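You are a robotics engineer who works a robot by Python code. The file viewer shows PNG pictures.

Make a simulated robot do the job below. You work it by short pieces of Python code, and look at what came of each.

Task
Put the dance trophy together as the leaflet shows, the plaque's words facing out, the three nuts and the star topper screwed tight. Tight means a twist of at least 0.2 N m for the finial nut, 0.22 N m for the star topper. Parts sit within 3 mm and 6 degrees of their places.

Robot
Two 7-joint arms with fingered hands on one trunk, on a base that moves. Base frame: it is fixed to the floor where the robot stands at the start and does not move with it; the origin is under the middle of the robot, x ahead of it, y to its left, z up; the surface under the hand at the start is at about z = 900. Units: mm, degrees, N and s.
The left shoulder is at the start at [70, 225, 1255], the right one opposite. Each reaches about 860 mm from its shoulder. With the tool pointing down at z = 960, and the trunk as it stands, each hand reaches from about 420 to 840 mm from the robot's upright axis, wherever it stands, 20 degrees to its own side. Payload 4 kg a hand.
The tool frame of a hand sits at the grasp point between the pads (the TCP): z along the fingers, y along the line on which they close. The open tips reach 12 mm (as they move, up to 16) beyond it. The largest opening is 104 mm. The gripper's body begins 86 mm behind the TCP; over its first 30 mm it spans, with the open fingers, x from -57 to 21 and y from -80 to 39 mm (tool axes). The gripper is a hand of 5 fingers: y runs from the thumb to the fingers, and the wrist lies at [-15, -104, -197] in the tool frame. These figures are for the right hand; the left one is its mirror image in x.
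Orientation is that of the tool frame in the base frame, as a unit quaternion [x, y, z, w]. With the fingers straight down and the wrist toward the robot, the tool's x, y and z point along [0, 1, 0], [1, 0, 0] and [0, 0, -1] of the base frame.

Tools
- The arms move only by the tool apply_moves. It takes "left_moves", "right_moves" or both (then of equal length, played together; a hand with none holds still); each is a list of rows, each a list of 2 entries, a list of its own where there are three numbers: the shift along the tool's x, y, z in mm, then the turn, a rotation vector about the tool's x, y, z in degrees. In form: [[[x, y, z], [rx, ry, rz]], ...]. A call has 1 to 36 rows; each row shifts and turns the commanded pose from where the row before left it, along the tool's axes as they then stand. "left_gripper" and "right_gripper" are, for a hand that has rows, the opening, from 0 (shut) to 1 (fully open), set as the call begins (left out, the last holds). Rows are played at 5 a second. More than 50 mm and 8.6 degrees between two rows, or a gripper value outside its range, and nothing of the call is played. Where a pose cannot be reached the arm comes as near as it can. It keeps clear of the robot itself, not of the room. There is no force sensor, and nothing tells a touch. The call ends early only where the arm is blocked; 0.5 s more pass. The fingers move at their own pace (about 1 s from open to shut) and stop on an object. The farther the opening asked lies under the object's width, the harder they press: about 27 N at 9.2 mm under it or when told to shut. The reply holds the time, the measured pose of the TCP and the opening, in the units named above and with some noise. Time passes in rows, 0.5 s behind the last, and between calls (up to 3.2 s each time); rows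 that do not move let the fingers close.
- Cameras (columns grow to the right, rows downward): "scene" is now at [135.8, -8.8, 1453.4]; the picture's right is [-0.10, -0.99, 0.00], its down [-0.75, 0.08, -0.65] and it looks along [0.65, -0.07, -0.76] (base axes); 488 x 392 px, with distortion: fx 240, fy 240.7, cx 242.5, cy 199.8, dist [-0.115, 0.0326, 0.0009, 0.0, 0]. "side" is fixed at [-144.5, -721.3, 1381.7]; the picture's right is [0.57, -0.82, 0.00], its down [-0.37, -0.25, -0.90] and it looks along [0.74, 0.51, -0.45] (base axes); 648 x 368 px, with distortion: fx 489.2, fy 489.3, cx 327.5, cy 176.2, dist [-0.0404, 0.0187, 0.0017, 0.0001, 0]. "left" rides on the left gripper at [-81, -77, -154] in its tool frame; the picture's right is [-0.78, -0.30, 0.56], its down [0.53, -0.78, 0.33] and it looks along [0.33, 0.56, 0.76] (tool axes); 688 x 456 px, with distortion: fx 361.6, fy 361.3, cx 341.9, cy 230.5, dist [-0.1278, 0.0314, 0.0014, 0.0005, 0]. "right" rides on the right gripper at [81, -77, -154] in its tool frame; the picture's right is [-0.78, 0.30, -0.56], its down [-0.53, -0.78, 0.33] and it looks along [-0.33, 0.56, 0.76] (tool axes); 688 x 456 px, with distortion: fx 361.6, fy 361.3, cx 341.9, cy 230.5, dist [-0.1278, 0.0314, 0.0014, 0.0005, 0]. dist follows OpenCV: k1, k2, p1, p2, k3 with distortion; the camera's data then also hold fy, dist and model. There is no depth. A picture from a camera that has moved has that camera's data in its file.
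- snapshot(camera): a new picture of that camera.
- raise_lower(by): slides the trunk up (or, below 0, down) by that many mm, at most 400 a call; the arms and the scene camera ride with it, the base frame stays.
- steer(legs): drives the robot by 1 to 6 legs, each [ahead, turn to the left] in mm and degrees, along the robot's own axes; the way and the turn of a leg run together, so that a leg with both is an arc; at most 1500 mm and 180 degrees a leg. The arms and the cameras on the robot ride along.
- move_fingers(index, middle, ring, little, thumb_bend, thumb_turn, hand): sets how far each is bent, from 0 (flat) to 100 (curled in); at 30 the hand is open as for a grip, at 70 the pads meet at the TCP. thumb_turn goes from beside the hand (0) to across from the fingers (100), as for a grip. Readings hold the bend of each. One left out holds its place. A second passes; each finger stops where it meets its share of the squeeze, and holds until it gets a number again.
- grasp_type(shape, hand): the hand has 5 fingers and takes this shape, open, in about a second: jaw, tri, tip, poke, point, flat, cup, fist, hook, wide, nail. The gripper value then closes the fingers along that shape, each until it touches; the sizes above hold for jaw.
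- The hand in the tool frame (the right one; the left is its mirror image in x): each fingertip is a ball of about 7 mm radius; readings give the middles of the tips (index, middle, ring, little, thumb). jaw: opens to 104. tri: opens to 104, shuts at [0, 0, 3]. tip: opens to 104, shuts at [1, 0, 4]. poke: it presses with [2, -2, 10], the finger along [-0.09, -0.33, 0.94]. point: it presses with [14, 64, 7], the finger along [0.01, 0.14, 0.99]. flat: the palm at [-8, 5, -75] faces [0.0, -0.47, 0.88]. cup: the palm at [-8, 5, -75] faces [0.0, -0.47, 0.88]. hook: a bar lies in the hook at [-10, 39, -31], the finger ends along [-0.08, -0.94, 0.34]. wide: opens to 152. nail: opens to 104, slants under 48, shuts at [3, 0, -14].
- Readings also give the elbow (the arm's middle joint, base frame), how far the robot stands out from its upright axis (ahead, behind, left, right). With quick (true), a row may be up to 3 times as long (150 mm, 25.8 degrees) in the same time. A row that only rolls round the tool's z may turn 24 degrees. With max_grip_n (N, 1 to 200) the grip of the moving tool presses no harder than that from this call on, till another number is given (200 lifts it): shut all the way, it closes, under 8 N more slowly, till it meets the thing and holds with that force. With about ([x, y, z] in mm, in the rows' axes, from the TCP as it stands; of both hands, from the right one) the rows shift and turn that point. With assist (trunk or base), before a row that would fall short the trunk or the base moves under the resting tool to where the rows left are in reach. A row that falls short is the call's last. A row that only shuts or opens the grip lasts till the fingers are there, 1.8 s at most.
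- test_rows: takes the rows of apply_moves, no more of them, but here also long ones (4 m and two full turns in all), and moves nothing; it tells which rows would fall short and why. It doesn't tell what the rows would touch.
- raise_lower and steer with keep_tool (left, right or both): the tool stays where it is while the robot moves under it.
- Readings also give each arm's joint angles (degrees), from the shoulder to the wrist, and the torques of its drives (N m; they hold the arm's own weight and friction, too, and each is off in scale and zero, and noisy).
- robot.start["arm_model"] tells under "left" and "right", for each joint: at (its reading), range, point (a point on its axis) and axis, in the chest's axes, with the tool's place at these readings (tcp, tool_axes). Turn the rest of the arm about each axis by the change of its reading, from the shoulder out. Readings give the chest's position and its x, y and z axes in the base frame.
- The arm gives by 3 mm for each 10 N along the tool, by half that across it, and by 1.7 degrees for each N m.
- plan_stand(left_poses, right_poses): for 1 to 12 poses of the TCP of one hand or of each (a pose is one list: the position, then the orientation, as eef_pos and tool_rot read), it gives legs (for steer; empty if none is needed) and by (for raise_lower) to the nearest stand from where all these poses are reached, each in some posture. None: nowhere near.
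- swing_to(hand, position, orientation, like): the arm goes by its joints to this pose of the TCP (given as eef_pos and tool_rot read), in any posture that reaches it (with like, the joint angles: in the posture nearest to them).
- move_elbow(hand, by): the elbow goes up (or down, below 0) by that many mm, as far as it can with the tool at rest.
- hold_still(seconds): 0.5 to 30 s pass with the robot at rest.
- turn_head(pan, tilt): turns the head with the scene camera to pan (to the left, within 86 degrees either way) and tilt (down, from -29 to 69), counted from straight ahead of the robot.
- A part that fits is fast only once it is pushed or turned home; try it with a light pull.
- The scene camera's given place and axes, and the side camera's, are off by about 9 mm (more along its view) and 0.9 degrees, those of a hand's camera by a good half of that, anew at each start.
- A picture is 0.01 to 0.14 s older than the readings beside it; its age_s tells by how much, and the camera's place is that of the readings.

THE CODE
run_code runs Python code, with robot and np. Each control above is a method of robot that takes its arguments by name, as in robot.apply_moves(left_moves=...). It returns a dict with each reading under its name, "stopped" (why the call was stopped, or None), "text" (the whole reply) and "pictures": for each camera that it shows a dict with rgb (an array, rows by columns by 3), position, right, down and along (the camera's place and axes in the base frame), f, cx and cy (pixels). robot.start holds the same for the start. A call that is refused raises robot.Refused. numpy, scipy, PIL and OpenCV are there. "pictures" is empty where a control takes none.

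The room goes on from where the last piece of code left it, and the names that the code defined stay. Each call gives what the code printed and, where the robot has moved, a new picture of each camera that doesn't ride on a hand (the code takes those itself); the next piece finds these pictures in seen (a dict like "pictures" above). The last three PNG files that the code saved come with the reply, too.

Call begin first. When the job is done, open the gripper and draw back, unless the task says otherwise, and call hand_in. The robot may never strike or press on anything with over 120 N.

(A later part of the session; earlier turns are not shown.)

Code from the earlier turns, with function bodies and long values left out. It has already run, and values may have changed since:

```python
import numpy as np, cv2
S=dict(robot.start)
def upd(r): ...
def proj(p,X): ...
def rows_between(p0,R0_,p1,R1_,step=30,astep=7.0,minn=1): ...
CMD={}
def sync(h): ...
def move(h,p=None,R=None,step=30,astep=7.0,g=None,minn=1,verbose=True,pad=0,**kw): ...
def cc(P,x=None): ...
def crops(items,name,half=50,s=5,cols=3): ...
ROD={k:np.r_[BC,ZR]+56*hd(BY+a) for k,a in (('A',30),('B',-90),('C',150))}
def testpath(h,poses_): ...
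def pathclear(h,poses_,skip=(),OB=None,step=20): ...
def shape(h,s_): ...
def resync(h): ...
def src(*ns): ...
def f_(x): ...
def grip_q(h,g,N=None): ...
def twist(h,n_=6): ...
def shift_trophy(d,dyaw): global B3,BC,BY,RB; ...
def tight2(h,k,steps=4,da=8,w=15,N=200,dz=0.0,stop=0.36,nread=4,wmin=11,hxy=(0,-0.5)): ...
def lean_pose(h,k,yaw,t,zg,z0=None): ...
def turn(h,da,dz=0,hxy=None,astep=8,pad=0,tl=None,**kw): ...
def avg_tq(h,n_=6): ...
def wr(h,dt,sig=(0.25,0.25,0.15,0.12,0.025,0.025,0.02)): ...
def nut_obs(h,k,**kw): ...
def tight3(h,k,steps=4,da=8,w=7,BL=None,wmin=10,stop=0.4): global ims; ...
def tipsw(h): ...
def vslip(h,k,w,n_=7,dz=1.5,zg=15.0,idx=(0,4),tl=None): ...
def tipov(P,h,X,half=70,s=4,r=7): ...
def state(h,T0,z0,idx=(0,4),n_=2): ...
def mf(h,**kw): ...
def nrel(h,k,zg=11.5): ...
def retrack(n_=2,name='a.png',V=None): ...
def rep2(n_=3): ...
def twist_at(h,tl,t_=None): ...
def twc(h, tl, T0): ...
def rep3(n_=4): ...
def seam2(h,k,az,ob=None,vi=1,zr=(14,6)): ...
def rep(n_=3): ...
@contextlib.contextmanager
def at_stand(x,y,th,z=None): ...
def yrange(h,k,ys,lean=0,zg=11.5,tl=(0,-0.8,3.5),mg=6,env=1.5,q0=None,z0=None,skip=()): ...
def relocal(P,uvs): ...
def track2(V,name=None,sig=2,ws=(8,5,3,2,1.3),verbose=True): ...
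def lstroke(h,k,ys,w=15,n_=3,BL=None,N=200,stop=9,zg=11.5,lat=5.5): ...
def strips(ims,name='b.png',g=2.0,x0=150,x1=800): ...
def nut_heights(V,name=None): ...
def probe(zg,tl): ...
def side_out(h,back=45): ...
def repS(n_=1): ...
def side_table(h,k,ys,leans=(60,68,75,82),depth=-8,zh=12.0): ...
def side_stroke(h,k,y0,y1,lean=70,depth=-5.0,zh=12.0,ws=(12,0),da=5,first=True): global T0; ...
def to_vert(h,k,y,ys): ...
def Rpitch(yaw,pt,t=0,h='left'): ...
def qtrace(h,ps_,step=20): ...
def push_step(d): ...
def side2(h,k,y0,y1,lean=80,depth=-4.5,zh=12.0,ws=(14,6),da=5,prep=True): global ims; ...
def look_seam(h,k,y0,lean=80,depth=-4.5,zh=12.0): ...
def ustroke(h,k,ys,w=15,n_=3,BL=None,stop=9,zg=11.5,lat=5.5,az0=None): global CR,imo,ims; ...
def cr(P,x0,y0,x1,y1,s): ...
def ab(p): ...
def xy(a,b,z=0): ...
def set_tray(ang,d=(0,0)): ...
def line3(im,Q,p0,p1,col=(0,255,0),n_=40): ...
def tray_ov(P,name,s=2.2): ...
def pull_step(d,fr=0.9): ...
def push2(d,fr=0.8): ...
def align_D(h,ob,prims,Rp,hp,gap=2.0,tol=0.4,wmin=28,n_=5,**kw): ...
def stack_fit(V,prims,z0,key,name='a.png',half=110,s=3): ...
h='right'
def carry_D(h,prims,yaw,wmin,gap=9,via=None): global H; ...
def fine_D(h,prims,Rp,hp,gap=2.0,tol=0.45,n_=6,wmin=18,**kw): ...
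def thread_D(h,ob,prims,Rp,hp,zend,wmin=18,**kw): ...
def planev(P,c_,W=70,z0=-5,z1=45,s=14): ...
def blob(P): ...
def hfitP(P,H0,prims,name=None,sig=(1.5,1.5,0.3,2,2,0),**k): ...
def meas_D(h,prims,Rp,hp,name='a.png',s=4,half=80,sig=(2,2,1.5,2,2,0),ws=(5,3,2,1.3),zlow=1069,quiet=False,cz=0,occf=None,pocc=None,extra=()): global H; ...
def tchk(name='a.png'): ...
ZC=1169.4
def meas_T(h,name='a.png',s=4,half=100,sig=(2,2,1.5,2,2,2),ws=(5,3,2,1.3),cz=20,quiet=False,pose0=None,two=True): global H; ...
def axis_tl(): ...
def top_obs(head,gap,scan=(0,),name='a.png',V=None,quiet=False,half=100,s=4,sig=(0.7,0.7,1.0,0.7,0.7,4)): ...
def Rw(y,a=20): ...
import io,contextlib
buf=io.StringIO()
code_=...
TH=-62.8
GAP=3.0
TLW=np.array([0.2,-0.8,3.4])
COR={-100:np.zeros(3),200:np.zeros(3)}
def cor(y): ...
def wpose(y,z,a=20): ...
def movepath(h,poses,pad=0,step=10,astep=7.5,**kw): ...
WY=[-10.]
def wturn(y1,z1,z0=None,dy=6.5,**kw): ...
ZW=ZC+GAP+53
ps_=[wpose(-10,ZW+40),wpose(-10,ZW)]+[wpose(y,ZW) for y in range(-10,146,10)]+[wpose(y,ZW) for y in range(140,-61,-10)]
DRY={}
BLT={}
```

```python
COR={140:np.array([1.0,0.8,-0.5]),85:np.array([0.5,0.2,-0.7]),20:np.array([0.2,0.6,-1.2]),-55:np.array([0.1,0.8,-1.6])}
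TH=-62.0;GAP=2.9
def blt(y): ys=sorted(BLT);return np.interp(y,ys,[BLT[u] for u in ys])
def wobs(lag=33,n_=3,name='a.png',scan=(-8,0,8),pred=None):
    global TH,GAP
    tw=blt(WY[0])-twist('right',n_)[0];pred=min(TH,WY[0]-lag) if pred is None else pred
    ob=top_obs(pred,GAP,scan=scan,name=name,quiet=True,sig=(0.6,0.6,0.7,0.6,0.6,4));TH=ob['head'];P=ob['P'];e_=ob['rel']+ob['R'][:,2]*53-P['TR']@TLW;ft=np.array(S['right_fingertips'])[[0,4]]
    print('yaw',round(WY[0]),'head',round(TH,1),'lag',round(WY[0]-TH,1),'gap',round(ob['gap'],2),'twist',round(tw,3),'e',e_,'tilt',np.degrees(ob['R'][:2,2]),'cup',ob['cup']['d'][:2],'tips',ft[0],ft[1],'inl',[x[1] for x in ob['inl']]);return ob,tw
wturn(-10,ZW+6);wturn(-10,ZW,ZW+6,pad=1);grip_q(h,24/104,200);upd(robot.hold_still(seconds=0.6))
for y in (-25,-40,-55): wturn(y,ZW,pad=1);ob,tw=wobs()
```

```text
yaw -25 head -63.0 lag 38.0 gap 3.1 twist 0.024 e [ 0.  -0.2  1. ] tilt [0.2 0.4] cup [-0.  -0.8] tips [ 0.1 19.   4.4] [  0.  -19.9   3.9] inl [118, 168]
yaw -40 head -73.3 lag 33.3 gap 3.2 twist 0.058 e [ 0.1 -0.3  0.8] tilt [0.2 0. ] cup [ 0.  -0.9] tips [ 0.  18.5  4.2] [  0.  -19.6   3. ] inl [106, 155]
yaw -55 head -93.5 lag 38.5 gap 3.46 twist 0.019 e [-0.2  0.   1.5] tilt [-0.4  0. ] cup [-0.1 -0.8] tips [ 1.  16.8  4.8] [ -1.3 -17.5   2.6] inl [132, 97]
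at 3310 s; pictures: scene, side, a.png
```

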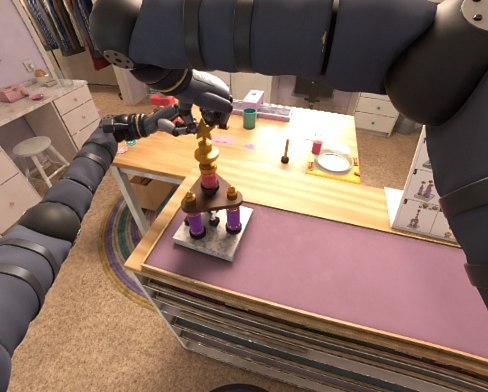

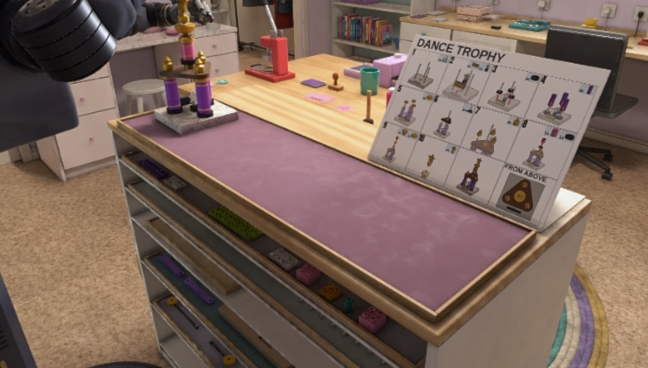

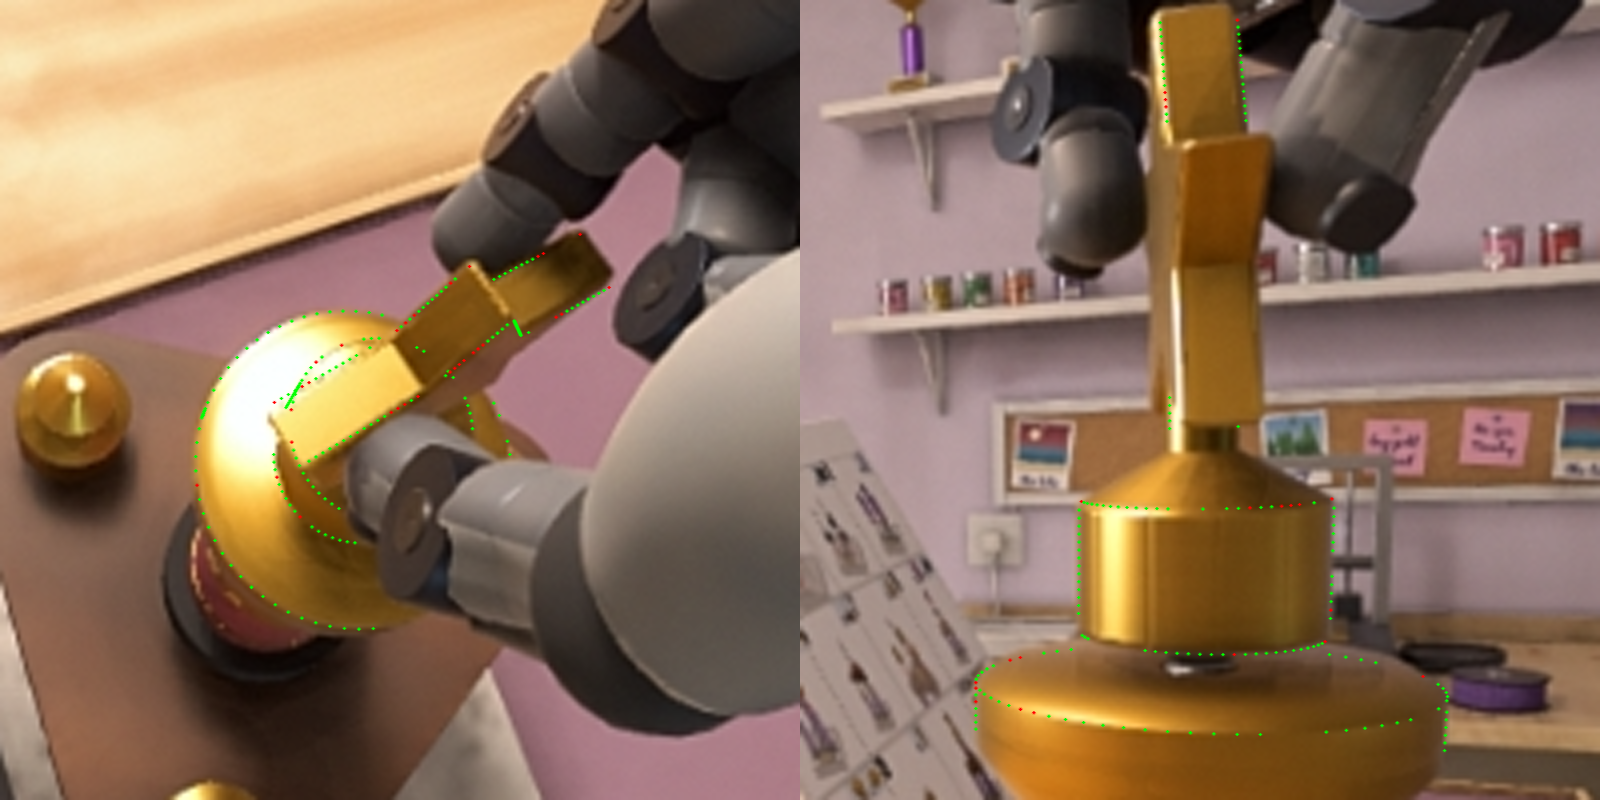

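```python
def gap_px(P):
    # rows of foot top edge and cup band edge along the axis, unwrapped in mm
    Q=cc(P);c_=np.r_[ROD['D'][:2],ZC];d=Q['position']-c_;d[2]=0;d/=np.linalg.norm(d);u=np.array([-d[1],d[0],0]);zs=np.arange(-14,30,0.05);out=[]
    for r_,zr in ((13.8,(12,24)),(26,(-7,0))):
        an=np.radians(np.linspace(-40,40,41));X=c_+r_*(np.cos(an)[:,None,None]*d+np.sin(an)[:,None,None]*u)+zs[None,:,None]*[0,0,1];q=proj(Q,X.reshape(-1,3)).astype(np.float32).reshape(len(an),len(zs),2)
        im=cv2.remap(P['rgb'].astype(np.float32),q[...,0],q[...,1],cv2.INTER_CUBIC);from scipy.ndimage import gaussian_filter1d as gf
        g=np.abs(gf(im,4,axis=1,order=1)).sum(2).mean(0);m=(zs>zr[0])&(zs<zr[1]);out.append(zs[m][np.argmax(g[m])])
    return round(float(out[0]-out[1]-19.5),2)
GL=[gap_px(ob['V'][1])];CRP=[ob['V'][1]];print(GL)
def wstroke(ys=(95,50,0,-55),y0=140,w=24,tmax=0.13,dz=0):
    global TH,ZW
    grip_q('right',66/104,200);resync('right');movepath('right',[wpose(WY[0],ZW+10)]);wturn(y0,ZW+10);TH=(TH-(y0-147))%180+(y0-147)
    assert 45<y0-TH<135,(y0,TH)
    wturn(y0,ZW,ZW+10,pad=1);grip_q('right',w/104,200);upd(robot.hold_still(seconds=0.5))
    for y in ys:
        wturn(y,ZW+dz,pad=1);ob,tw=wobs(lag=35,n_=2)
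        if tw>tmax or WY[0]-TH<22 or np.linalg.norm(ob['cup']['d'][:2])>3: print('stop');return ob,False
    GL.append(gap_px(ob['V'][1]));CRP.append(ob['V'][1]);print('gaps',GL);return ob,True
for i in range(2):
    ob,ok=wstroke()
    if not ok: break
crops([(P_,np.r_[ROD['D'][:2],ZC+8]) for P_ in CRP],'b.png',half=50,s=5,cols=3)
```

```text
[2.2]
yaw 95 head 59.4 lag 35.6 gap 2.61 twist 0.007 e [ 0.2  0.8 -2.2] tilt [-0.1 -0.2] cup [ 0.1 -0.8] tips [ 0.1 18.5  4.6] [ -0.4 -19.4   4.3] inl [160, 113]
yaw 50 head 8.6 lag 41.4 gap 2.83 twist -0.01 e [ 0.4  0.4 -1.7] tilt [0.1 0. ] cup [ 0.3 -1.2] tips [ 0.8 14.8  2.7] [ -0.6 -16.5   1.6] inl [182, 125]
yaw 0 head -35.4 lag 35.4 gap 2.86 twist 0.047 e [-0.6  0.4 -0.4] tilt [0.3 0.4] cup [ 0.3 -0.7] tips [ 1.2 17.7  3.5] [ -0.7 -18.3   2.9] inl [130, 161]
yaw -55 head -88.9 lag 33.9 gap 3.01 twist 0.027 e [-0.9  1.  -0.3] tilt [-0.3  0.5] cup [ 0.3 -1.2] tips [ 1.1 16.7  4.6] [ -0.7 -18.3   2.9] inl [101, 179]
gaps [2.2, 1.6]
yaw 95 head 60.6 lag 34.4 gap 2.66 twist 0.03 e [ 0.   0.1 -0.1] tilt [-0.1 -0.1] cup [ 0.6 -0.4] tips [-0.6 18.7  3. ] [ -1.  -20.1   2.6] inl [183, 100]
yaw 50 head 12.1 lag 37.9 gap 2.2 twist 0.003 e [ 0.7 -0.2 -0.8] tilt [0.1 0.1] cup [ 0.2 -1.1] tips [ 0.1 17.6  3.7] [ -1.3 -18.2   2.4] inl [206, 137]
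yaw 0 head -35.8 lag 35.8 gap 2.38 twist 0.026 e [ 0.4 -0.1 -0.2] tilt [0.2 0.5] cup [ 0.1 -1.1] tips [ 0.1 17.6  3.7] [ -1.3 -18.2   2.4] inl [137, 183]
yaw -55 head -92.0 lag 37.0 gap 2.46 twist 0.048 e [0.4 0.4 0.2] tilt [-0.3  0.8] cup [-0.1 -0.7] tips [ 0.1 18.   3.6] [ -1.3 -18.2   2.4] inl [104, 105]
gaps [2.2, 1.6, 0.95]
crop 0 origin 531 167
crop 1 origin 531 168
crop 2 origin 531 167
at 3354 s; pictures: scene, side, a.png, b.png
```

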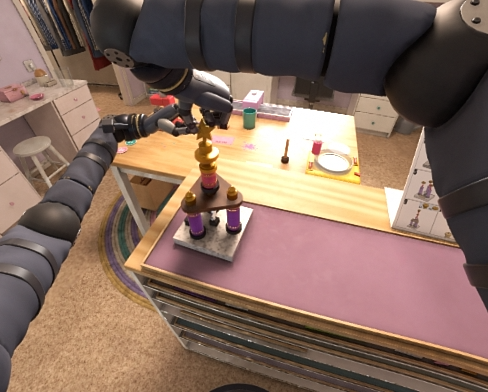

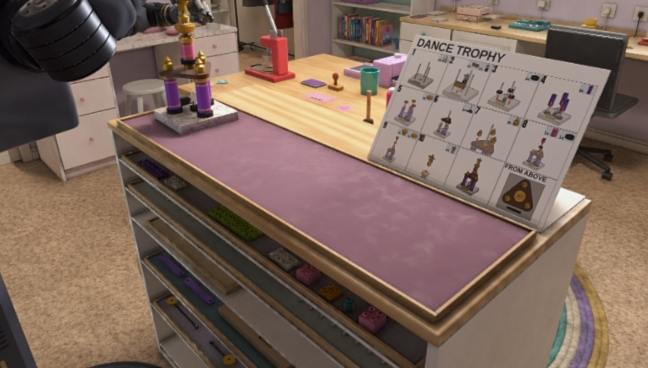

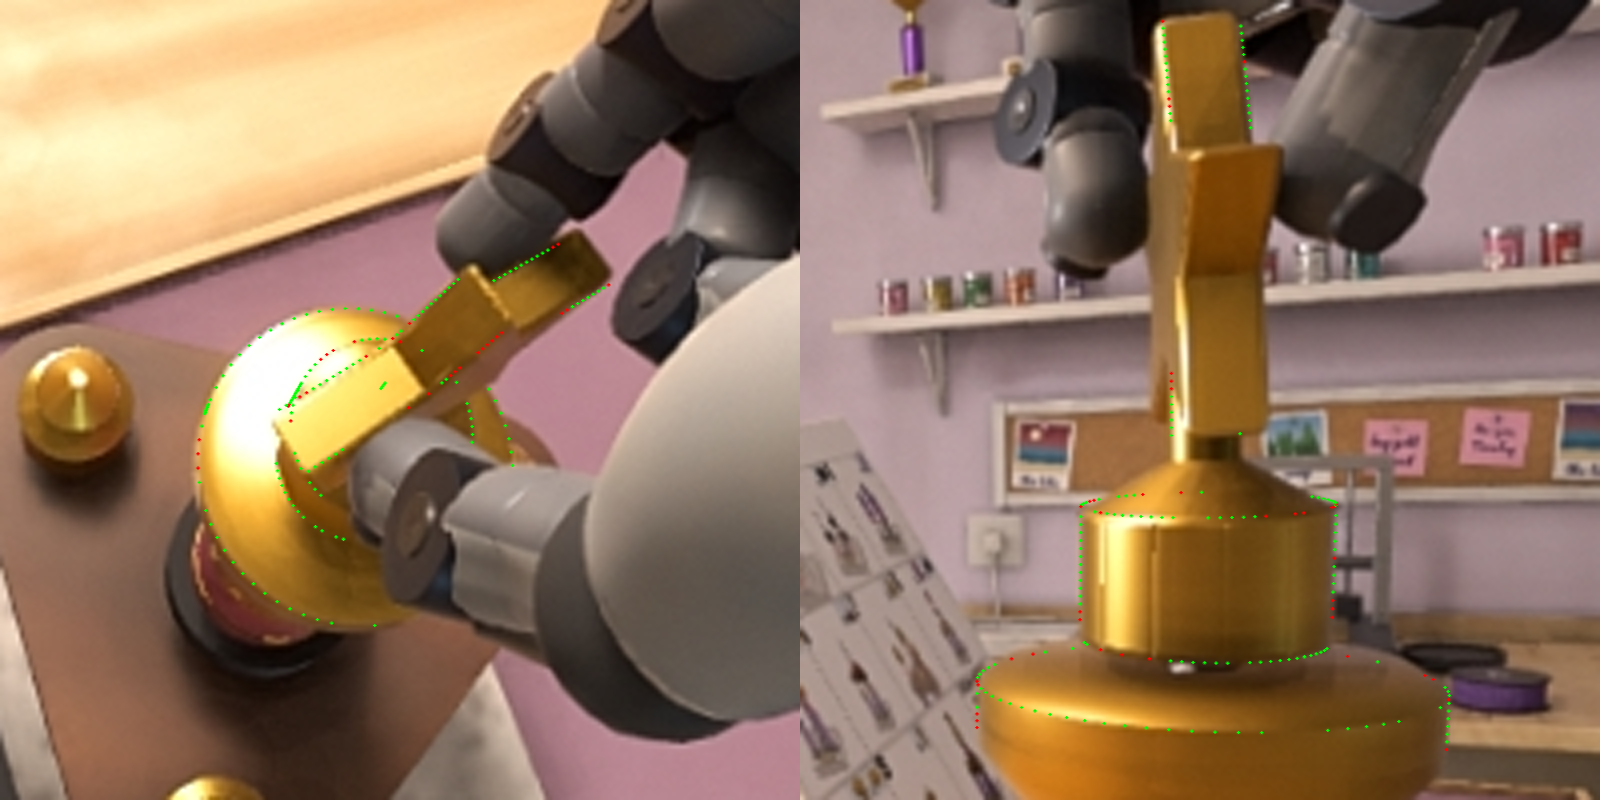

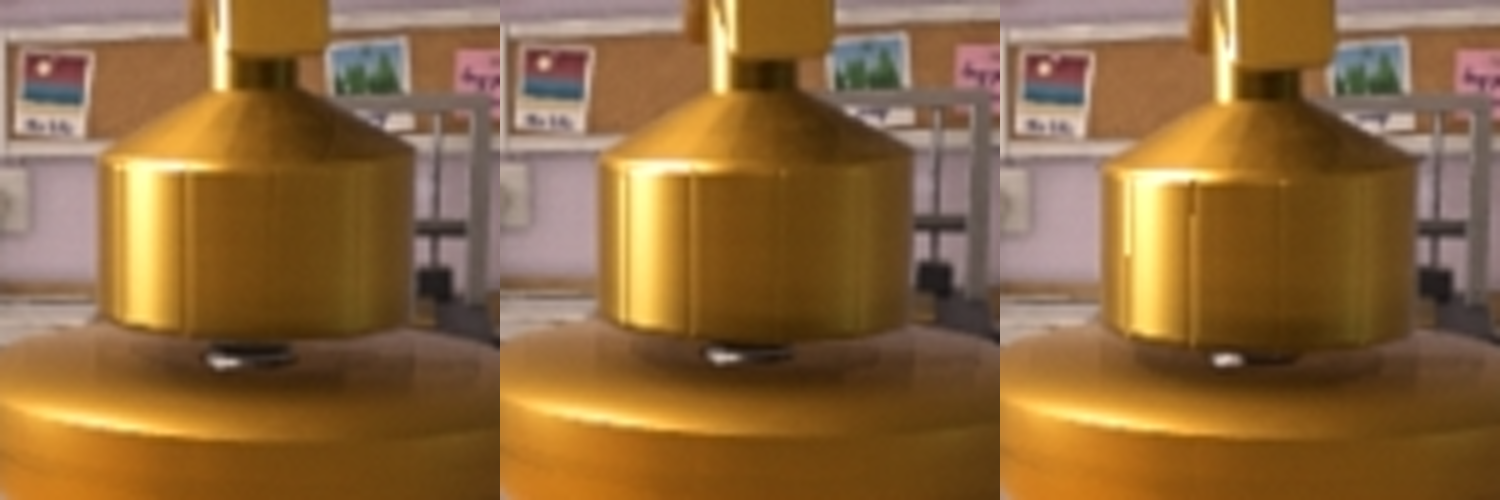

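```python
GAP=2.2
for i in range(3):
    ZW=ZC+GAP+53-0.3
    ob,ok=wstroke(ys=(100,70,40,10,-20,-55),tmax=0.12);GAP-=0.62
    if not ok: break
crops([(P_,np.r_[ROD['D'][:2],ZC+8]) for P_ in CRP[-2:]+[ob['V'][1]]],'b.png',half=50,s=5,cols=3)
```

```text
yaw 100 head 59.9 lag 40.1 gap 2.08 twist 0.0 e [-0.2  1.  -0.9] tilt [0.2 0.9] cup [ 0.3 -0.9] tips [ 0.6 17.5  2. ] [ -0.3 -17.2   2.9] inl [158, 139]
yaw 70 head 32.7 lag 37.3 gap 1.55 twist -0.014 e [-0.5  0.2 -0.5] tilt [-0.2 -0.1] cup [-0.  -1.1] tips [-0.1 17.3  4.2] [ -1.4 -18.    2.6] inl [184, 146]
yaw 40 head 6.8 lag 33.2 gap 1.84 twist 0.039 e [-1.3  0.1  0.5] tilt [-0.3  0.1] cup [ 0.2 -0.9] tips [ 0.9 19.   4.4] [ -0.8 -19.4   3. ] inl [218, 157]
yaw 10 head -21.8 lag 31.8 gap 1.44 twist 0.011 e [-1.4  0.2  1.6] tilt [-0.   0.1] cup [ 0.1 -1. ] tips [ 0.9 19.   4.4] [ -0.8 -19.4   3. ] inl [149, 179]
yaw -20 head -52.8 lag 32.8 gap 1.59 twist 0.052 e [-0.6  0.2  0.4] tilt [0.3 0.4] cup [ 0.2 -1. ] tips [ 0.9 19.   4.4] [ -2.  -18.7   3.1] inl [111, 169]
yaw -55 head -93.0 lag 38.0 gap 2.12 twist 0.03 e [-0.4  0.9  1.1] tilt [-0.2  0.8] cup [ 0.1 -0.8] tips [ 1.4 17.5  2.9] [ -1.3 -18.2   2.7] inl [112, 104]
gaps [2.2, 1.6, 0.95, 0.15]
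yaw 100 head 58.8 lag 41.2 gap 0.92 twist 0.022 e [ 0.8  0.3 -1.7] tilt [0.1 0.2] cup [ 0.1 -0.9] tips [ 1.3 15.6  4. ] [ -1.2 -16.7   2.9] inl [164, 136]
yaw 70 head 32.6 lag 37.4 gap 0.81 twist -0.003 e [-0.6 -0.4 -1.2] tilt [ 0.  -0.1] cup [ 0.2 -1.1] tips [ 0.2 17.   3.7] [ -0.9 -18.3   3. ] inl [178, 153]
yaw 40 head 5.0 lag 35.0 gap 0.74 twist 0.037 e [-0.5 -0.6 -0.7] tilt [-0.3  0. ] cup [ 0.1 -0.9] tips [ 0.3 17.8  3.9] [ -1.2 -19.6   3.3] inl [220, 174]
yaw 10 head -24.0 lag 34.0 gap 0.74 twist 0.05 e [-0.8 -0.3  0.1] tilt [ 0.1 -0.1] cup [ 0.2 -1. ] tips [ 0.3 17.8  3.9] [ -1.2 -19.6   3.3] inl [131, 174]
yaw -20 head -55.3 lag 35.3 gap 0.24 twist 0.045 e [-0.5 -0.2 -0.3] tilt [0.3 0.4] cup [ 0.4 -0.4] tips [ 0.3 17.8  3.9] [ -1.2 -19.6   3.3] inl [113, 164]
yaw -55 head -87.5 lag 32.5 gap 0.51 twist -0.002 e [-0.7 -0.4 -0.6] tilt [-0.3  0.2] cup [-0.1 -1. ] tips [ 0.3 17.8  3.9] [ -1.2 -19.6   3.3] inl [98, 174]
gaps [2.2, 1.6, 0.95, 0.15, -0.35]
yaw 100 head 66.0 lag 34.0 gap 1.35 twist 0.04 e [-0.6 -0.4 -0.8] tilt [0.1 0.1] cup [ 0.7 -0.1] tips [ 0.2 19.4  3.9] [  0.2 -19.8   2.4] inl [183, 112]
yaw 70 head 33.6 lag 36.4 gap 0.14 twist -0.024 e [-0.3 -0.1 -1.2] tilt [-0.1 -0. ] cup [ 0.1 -1.2] tips [ 0.2 19.4  3.9] [ -0.3 -21.1   2.7] inl [185, 143]
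yaw 40 head 6.1 lag 33.9 gap 0.2 twist 0.019 e [-0.8 -0.3 -0.3] tilt [-0.3  0.2] cup [ 0.1 -1. ] tips [ 0.  19.2  3.8] [ -0.3 -21.1   2.7] inl [226, 165]
yaw 10 head -24.8 lag 34.8 gap 0.0 twist 0.025 e [-0.3 -0.2 -0.2] tilt [ 0.1 -0.2] cup [ 0.2 -0.9] tips [ 0.2 18.9  3.4] [ -0.3 -21.1   2.7] inl [127, 166]
yaw -20 head -56.1 lag 36.1 gap -0.24 twist 0.051 e [-0.2 -0.6  0.1] tilt [0.3 0.2] cup [ 0.2 -0.6] tips [ 0.2 18.9  3.4] [ -0.3 -21.1   2.7] inl [121, 167]
yaw -55 head -88.3 lag 33.3 gap -0.15 twist 0.027 e [-0.3  0.1 -0.9] tilt [-0.3  0.2] cup [ 0.2 -0.8] tips [ 0.1 19.2  3.6] [ -0.3 -21.1   2.7] inl [103, 167]
gaps [2.2, 1.6, 0.95, 0.15, -0.35, -1.0]
crop 0 origin 532 169
crop 1 origin 531 168
crop 2 origin 531 168
at 3426 s; pictures: scene, side, a.png, b.png
```

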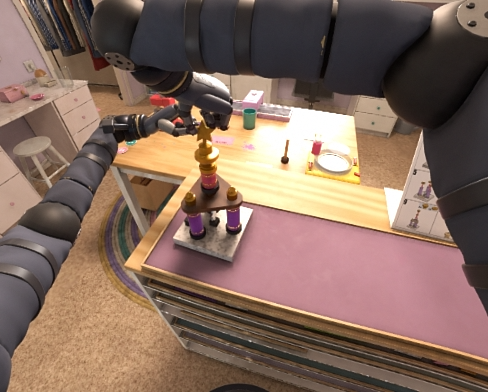

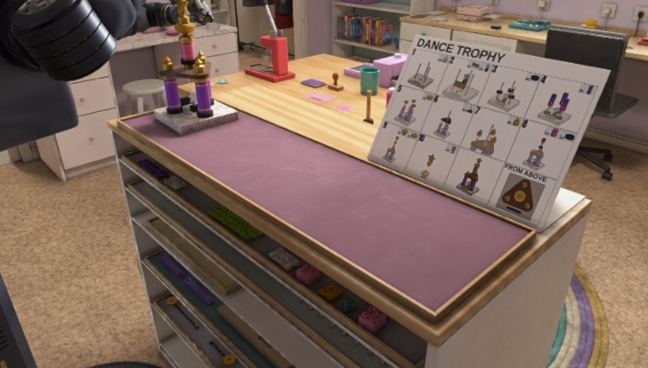

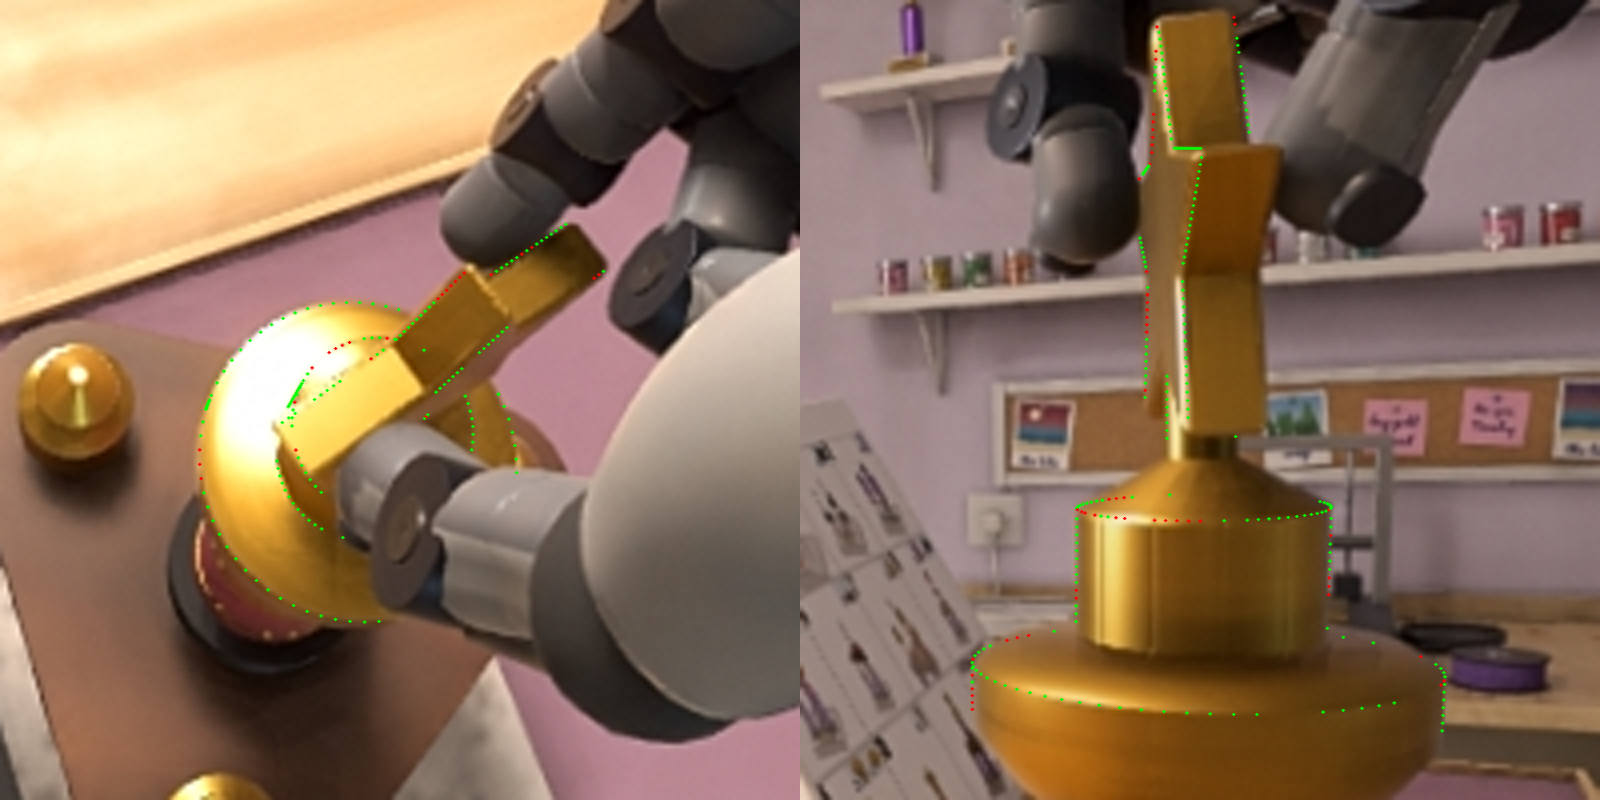

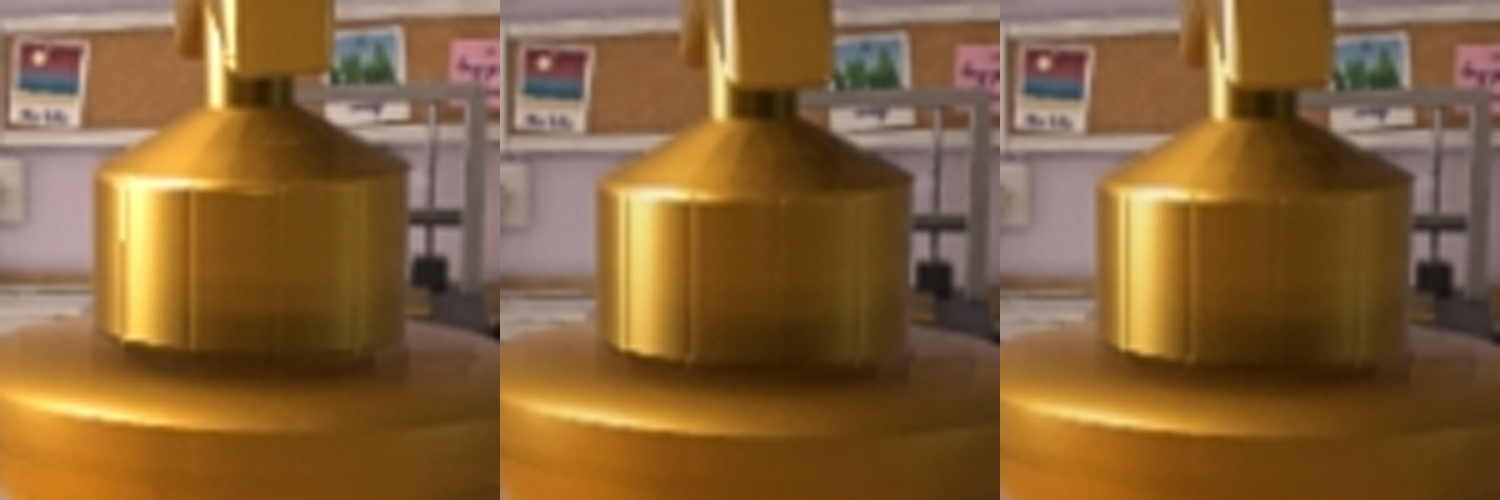

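```python
GAP=-0.2;ZW=ZC+GAP+53-0.5
ob,ok=wstroke(ys=list(range(110,-56,-15)),tmax=0.14)
```

```text
yaw 110 head 77.7 lag 32.3 gap 0.05 twist 0.036 e [-0.5 -0.9  0.6] tilt [-0.2 -0.2] cup [ 0.2 -0.6] tips [ 0.2 18.6  4.3] [ -0.3 -19.9   2.6] inl [189, 93]
yaw 95 head 59.0 lag 36.0 gap -0.36 twist 0.028 e [ 0.3 -0.5  1.3] tilt [0.1 0.2] cup [ 0.5 -0.8] tips [-0.2 17.9  3.8] [ -0.3 -19.8   3.1] inl [181, 106]
yaw 80 head 44.7 lag 35.3 gap -0.6 twist 0.011 e [-0.6 -0.1  0.9] tilt [-0.  -0.1] cup [ 0.2 -1.2] tips [ 0.4 18.6  3.2] [ -0.3 -19.8   3.1] inl [177, 119]
yaw 65 head 32.0 lag 33.0 gap -0.43 twist 0.033 e [-0.  -0.4  0.8] tilt [-0.4 -0.2] cup [ 0.3 -0.9] tips [ 0.4 18.6  3.2] [ -0.3 -19.8   3.1] inl [186, 130]
yaw 50 head 16.4 lag 33.6 gap -0.68 twist 0.032 e [ 0.6 -0.   0.3] tilt [ 0.1 -0. ] cup [ 0.2 -1. ] tips [ 0.4 18.6  3.2] [ -0.5 -19.3   4.1] inl [204, 159]
yaw 35 head -0.4 lag 35.4 gap -0.57 twist 0.073 e [-0.1 -0.   1.2] tilt [-0.2  0.1] cup [ 0.2 -0.9] tips [ 0.3 18.6  3.1] [  0.1 -19.7   2.9] inl [207, 152]
yaw 20 head -15.5 lag 35.5 gap -0.47 twist 0.034 e [ 0.3 -0.1  1.3] tilt [-0.3 -0.1] cup [ 0.2 -1. ] tips [-0.3 19.1  4.4] [  0.2 -20.1   3.1] inl [144, 148]
yaw 5 head -29.2 lag 34.2 gap -0.71 twist 0.04 e [ 0.4 -0.2  1.2] tilt [0.2 0.7] cup [ 0.4 -0.7] tips [-0.3 19.1  4.4] [  0.2 -20.1   3.1] inl [113, 176]
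yaw -10 head -45.4 lag 35.4 gap -0.8 twist 0.048 e [ 0.7 -0.7  0.6] tilt [0.5 0.3] cup [ 0.4 -0.9] tips [-0.3 19.1  4.4] [  0.1 -21.    3.9] inl [137, 159]
yaw -25 head -60.9 lag 35.9 gap -1.04 twist 0.028 e [ 0.8 -0.7  0.8] tilt [0.2 0.4] cup [ 0.2 -0.7] tips [-0.3 19.1  4.4] [ -0.3 -20.1   2.5] inl [121, 169]
yaw -40 head -75.1 lag 35.1 gap -0.84 twist 0.016 e [ 0.5 -1.2  0.7] tilt [0.3 0.2] cup [ 0.2 -0.8] tips [-0.3 19.1  4.4] [  0.  -19.1   2.9] inl [116, 164]
yaw -55 head -90.1 lag 35.1 gap -0.56 twist -0.0 e [ 0.4 -0.1  1.2] tilt [-0.1  0.8] cup [-0.  -0.8] tips [-0.3 19.1  4.4] [  0.1 -20.1   3.7] inl [118, 130]
gaps [2.2, 1.6, 0.95, 0.15, -0.35, -1.0, -1.6]
at 3457 s; pictures: scene, side, a.png
```

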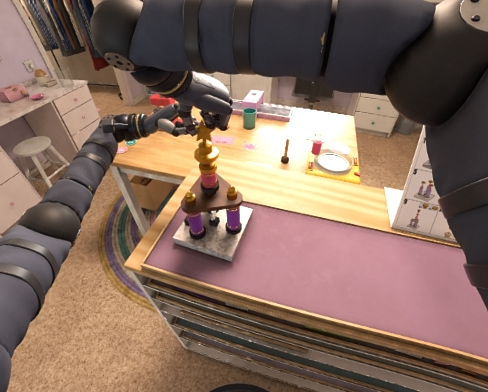

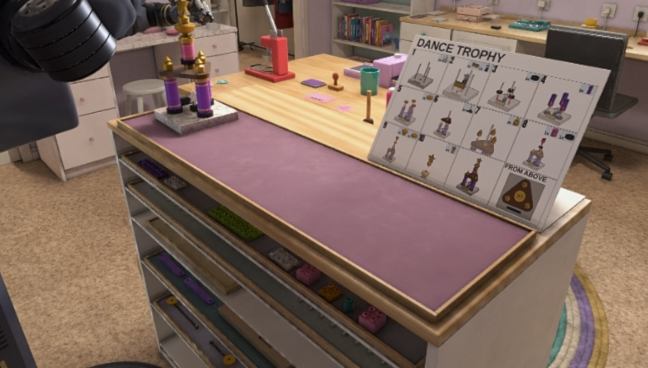

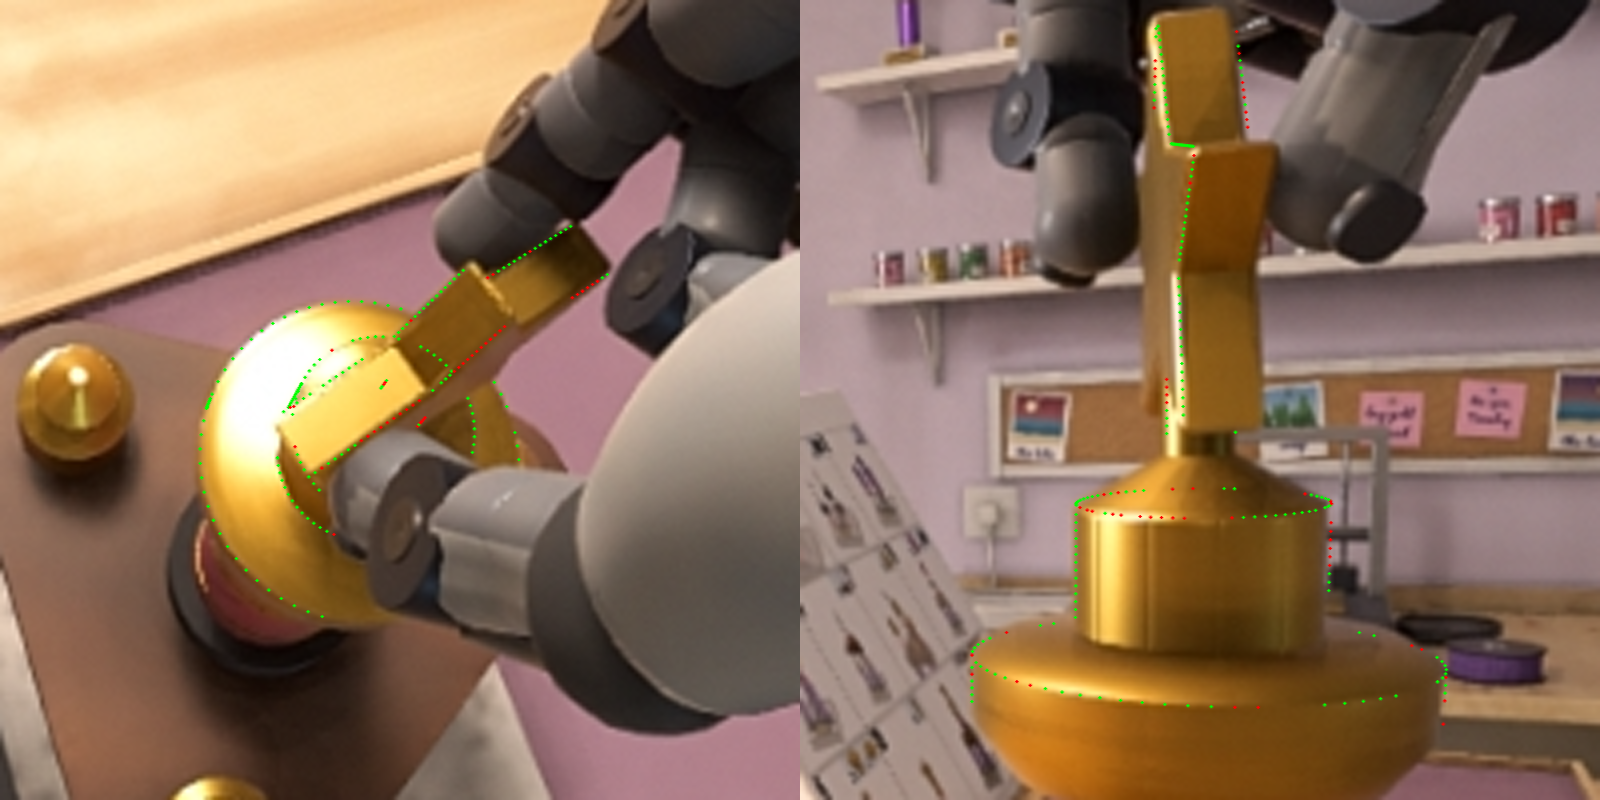

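```python
GAP=-0.9;ZW=ZC+GAP+53
ob,ok=wstroke(ys=list(range(110,-56,-15)),tmax=0.14)
```

```text
yaw 110 head 75.7 lag 34.3 gap -1.12 twist 0.048 e [-0.1 -0.3 -0.8] tilt [0.7 0.5] cup [ 0.3 -0.6] tips [ 0.4 18.6  3.6] [  0.  -20.2   3.1] inl [175, 92]
yaw 95 head 54.5 lag 40.5 gap -1.37 twist 0.038 e [ 0.2  0.7 -1.4] tilt [0.1 0.2] cup [ 0.5 -0.7] tips [ 0.2 17.   4.2] [  0.2 -17.7   2.1] inl [152, 126]
yaw 80 head 44.4 lag 35.6 gap -1.47 twist -0.004 e [ 0.1 -0.1 -0.7] tilt [ 0.2 -0.1] cup [ 0.2 -0.9] tips [ 0.2 17.   4.2] [ -1.  -19.8   3.2] inl [153, 121]
yaw 65 head 28.6 lag 36.4 gap -1.15 twist 0.016 e [ 0.3 -0.2 -0.7] tilt [0.  0.1] cup [ 0.1 -1. ] tips [ 0.7 17.4  3.8] [ -1.  -19.8   3.2] inl [175, 143]
yaw 50 head 15.2 lag 34.8 gap -1.41 twist 0.0 e [-0.2 -0.6 -0.3] tilt [ 0.1 -0. ] cup [ 0.1 -0.6] tips [ 0.3 17.5  3.1] [ -1.  -19.8   3.2] inl [194, 158]
yaw 35 head 0.3 lag 34.7 gap -1.17 twist 0.013 e [-0.2 -0.5 -0.5] tilt [-0.3  0.1] cup [-0.1 -1.1] tips [ 0.  18.8  4.2] [ -1.  -19.8   3.2] inl [206, 137]
yaw 20 head -14.1 lag 34.1 gap -1.62 twist 0.06 e [-0.5 -0.6 -0.8] tilt [-0.2 -0.1] cup [ 0.1 -0.7] tips [ 0.  16.1  3.9] [ -1.  -19.8   3.2] inl [145, 142]
yaw 5 head -30.1 lag 35.1 gap -1.38 twist 0.072 e [ 0.2 -0.3 -0.5] tilt [0.3 0.6] cup [ 0.2 -0.8] tips [-0.6 18.6  3.5] [ -1.  -19.8   3.2] inl [118, 154]
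yaw -10 head -45.5 lag 35.5 gap -1.55 twist 0.057 e [ 0.4 -0.4  0.1] tilt [0.6 0.4] cup [ 0.2 -0.6] tips [-0.6 18.6  3.5] [ -1.  -19.8   3.2] inl [104, 164]
yaw -25 head -59.8 lag 34.8 gap -1.51 twist 0.012 e [-0.  -0.7 -0.3] tilt [0.2 0.5] cup [ 0.1 -0.6] tips [-0.6 18.6  3.5] [ -1.  -19.8   3.2] inl [94, 166]
yaw -40 head -73.6 lag 33.6 gap -1.47 twist 0.009 e [-0.5 -0.8 -0.3] tilt [ 0.1 -0.4] cup [ 0.1 -0.9] tips [-0.6 18.6  3.5] [ -1.  -19.8   3.2] inl [105, 164]
yaw -55 head -88.1 lag 33.1 gap -1.62 twist 0.022 e [-0.5  0.6 -0.3] tilt [-0.1  0.8] cup [ 0.3 -0.6] tips [-0.6 18.6  3.5] [ -0.2 -20.6   3.3] inl [91, 162]
gaps [2.2, 1.6, 0.95, 0.15, -0.35, -1.0, -1.6, -2.25]
at 3487 s; pictures: scene, side, a.png
```

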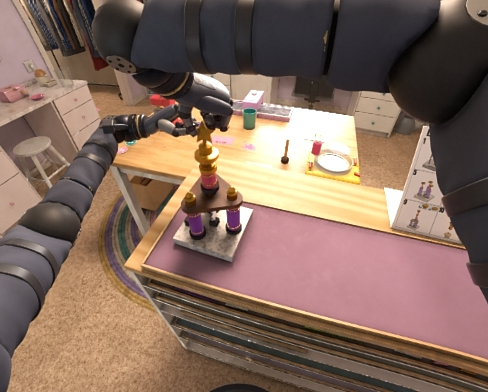

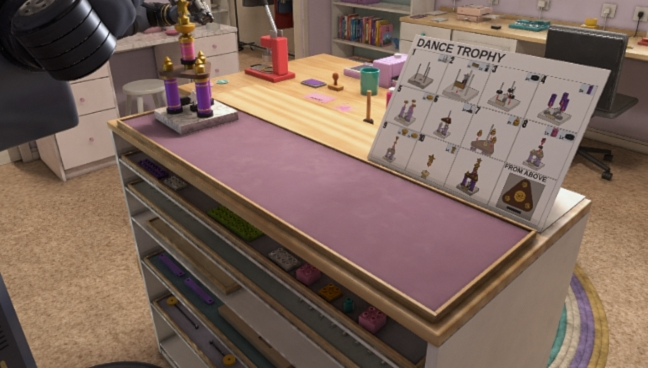

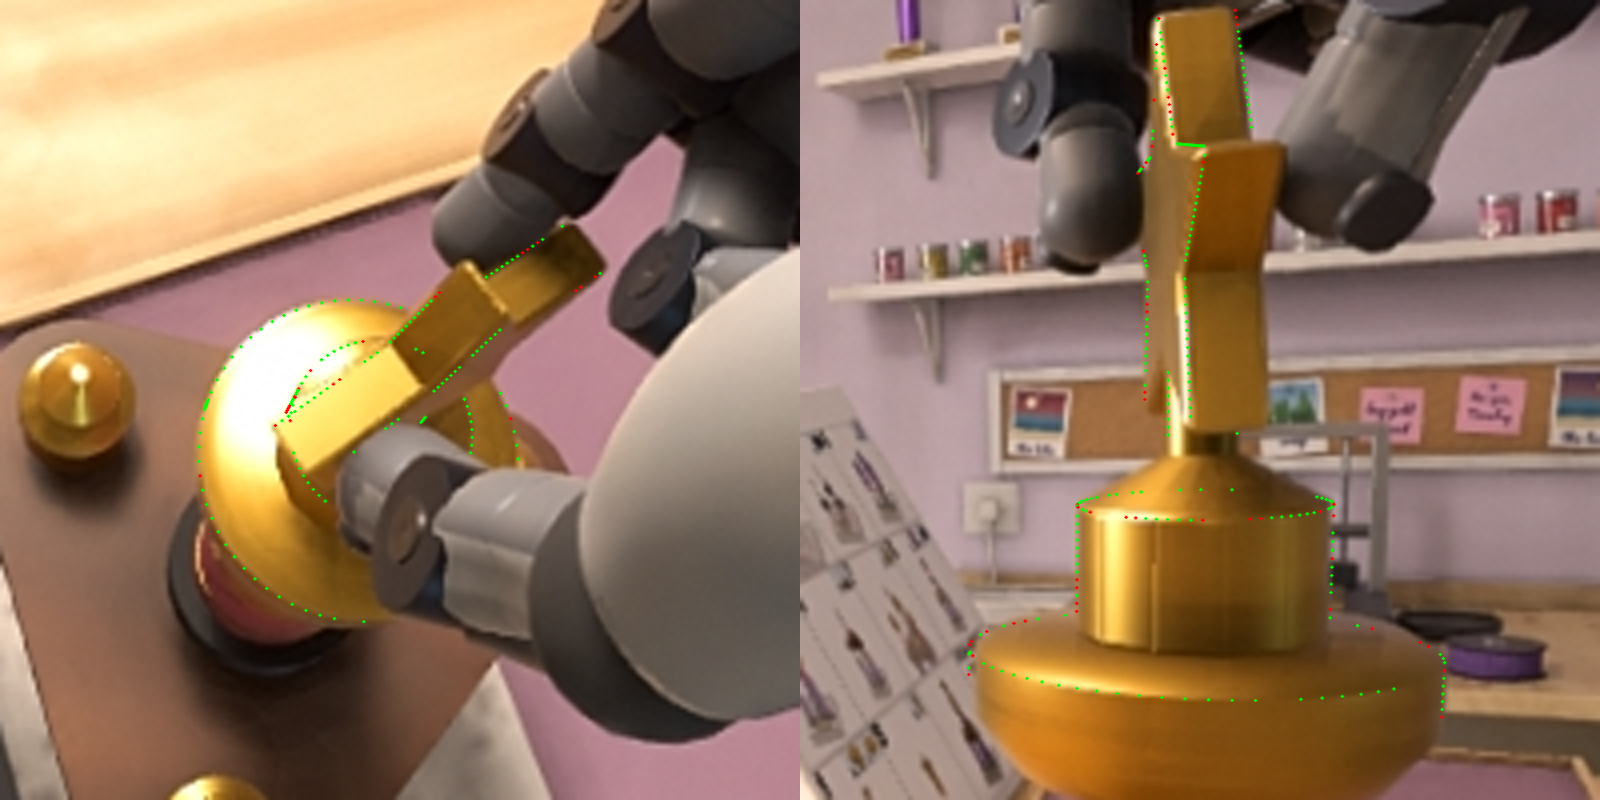

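```python
GAP=-1.6;ZW=ZC+GAP+53
ob,ok=wstroke(ys=list(range(110,-56,-15)),tmax=0.14)
```

```text
yaw 110 head 77.4 lag 32.6 gap -1.84 twist 0.035 e [-0.1 -0.2 -1. ] tilt [0.7 0.6] cup [ 0.5 -0.5] tips [ 0.  18.9  3.7] [ -0.5 -19.9   3.2] inl [155, 83]
yaw 95 head 59.0 lag 36.0 gap -1.87 twist 0.077 e [-0.8 -0.4 -0.7] tilt [-0.1 -0.1] cup [ 0.4 -0.8] tips [ 1.  19.1  3. ] [ -0.8 -19.    2. ] inl [153, 109]
yaw 80 head 50.3 lag 29.7 gap -1.62 twist 0.051 e [-0.7 -0.8 -0.4] tilt [-0.6 -0.2] cup [ 0.2 -0.7] tips [ 0.5 18.9  3.9] [ -2.6 -19.1   3.2] inl [168, 106]
yaw 65 head 39.9 lag 25.1 gap -1.85 twist 0.088 e [-0.2 -1.  -0.8] tilt [-0.1 -0.1] cup [ 0.1 -0.7] tips [ 1.3 18.8  4.2] [ -1.6 -21.3   3.5] inl [174, 113]
yaw 50 head 24.5 lag 25.5 gap -2.05 twist 0.128 e [-0.2 -1.1 -0.7] tilt [0.2 0. ] cup [ 0.2 -0.6] tips [ 1.3 18.8  4.2] [ -3.4 -21.6   3.3] inl [182, 162]
yaw 35 head 12.0 lag 23.0 gap -1.86 twist 0.171 e [-0.1 -1.3 -0.9] tilt [0.3 0.1] cup [ 0.2 -0.8] tips [ 1.3 18.8  4.2] [ -3.4 -21.6   3.3] inl [188, 165]
stop
at 3509 s; pictures: scene, side, a.png
```

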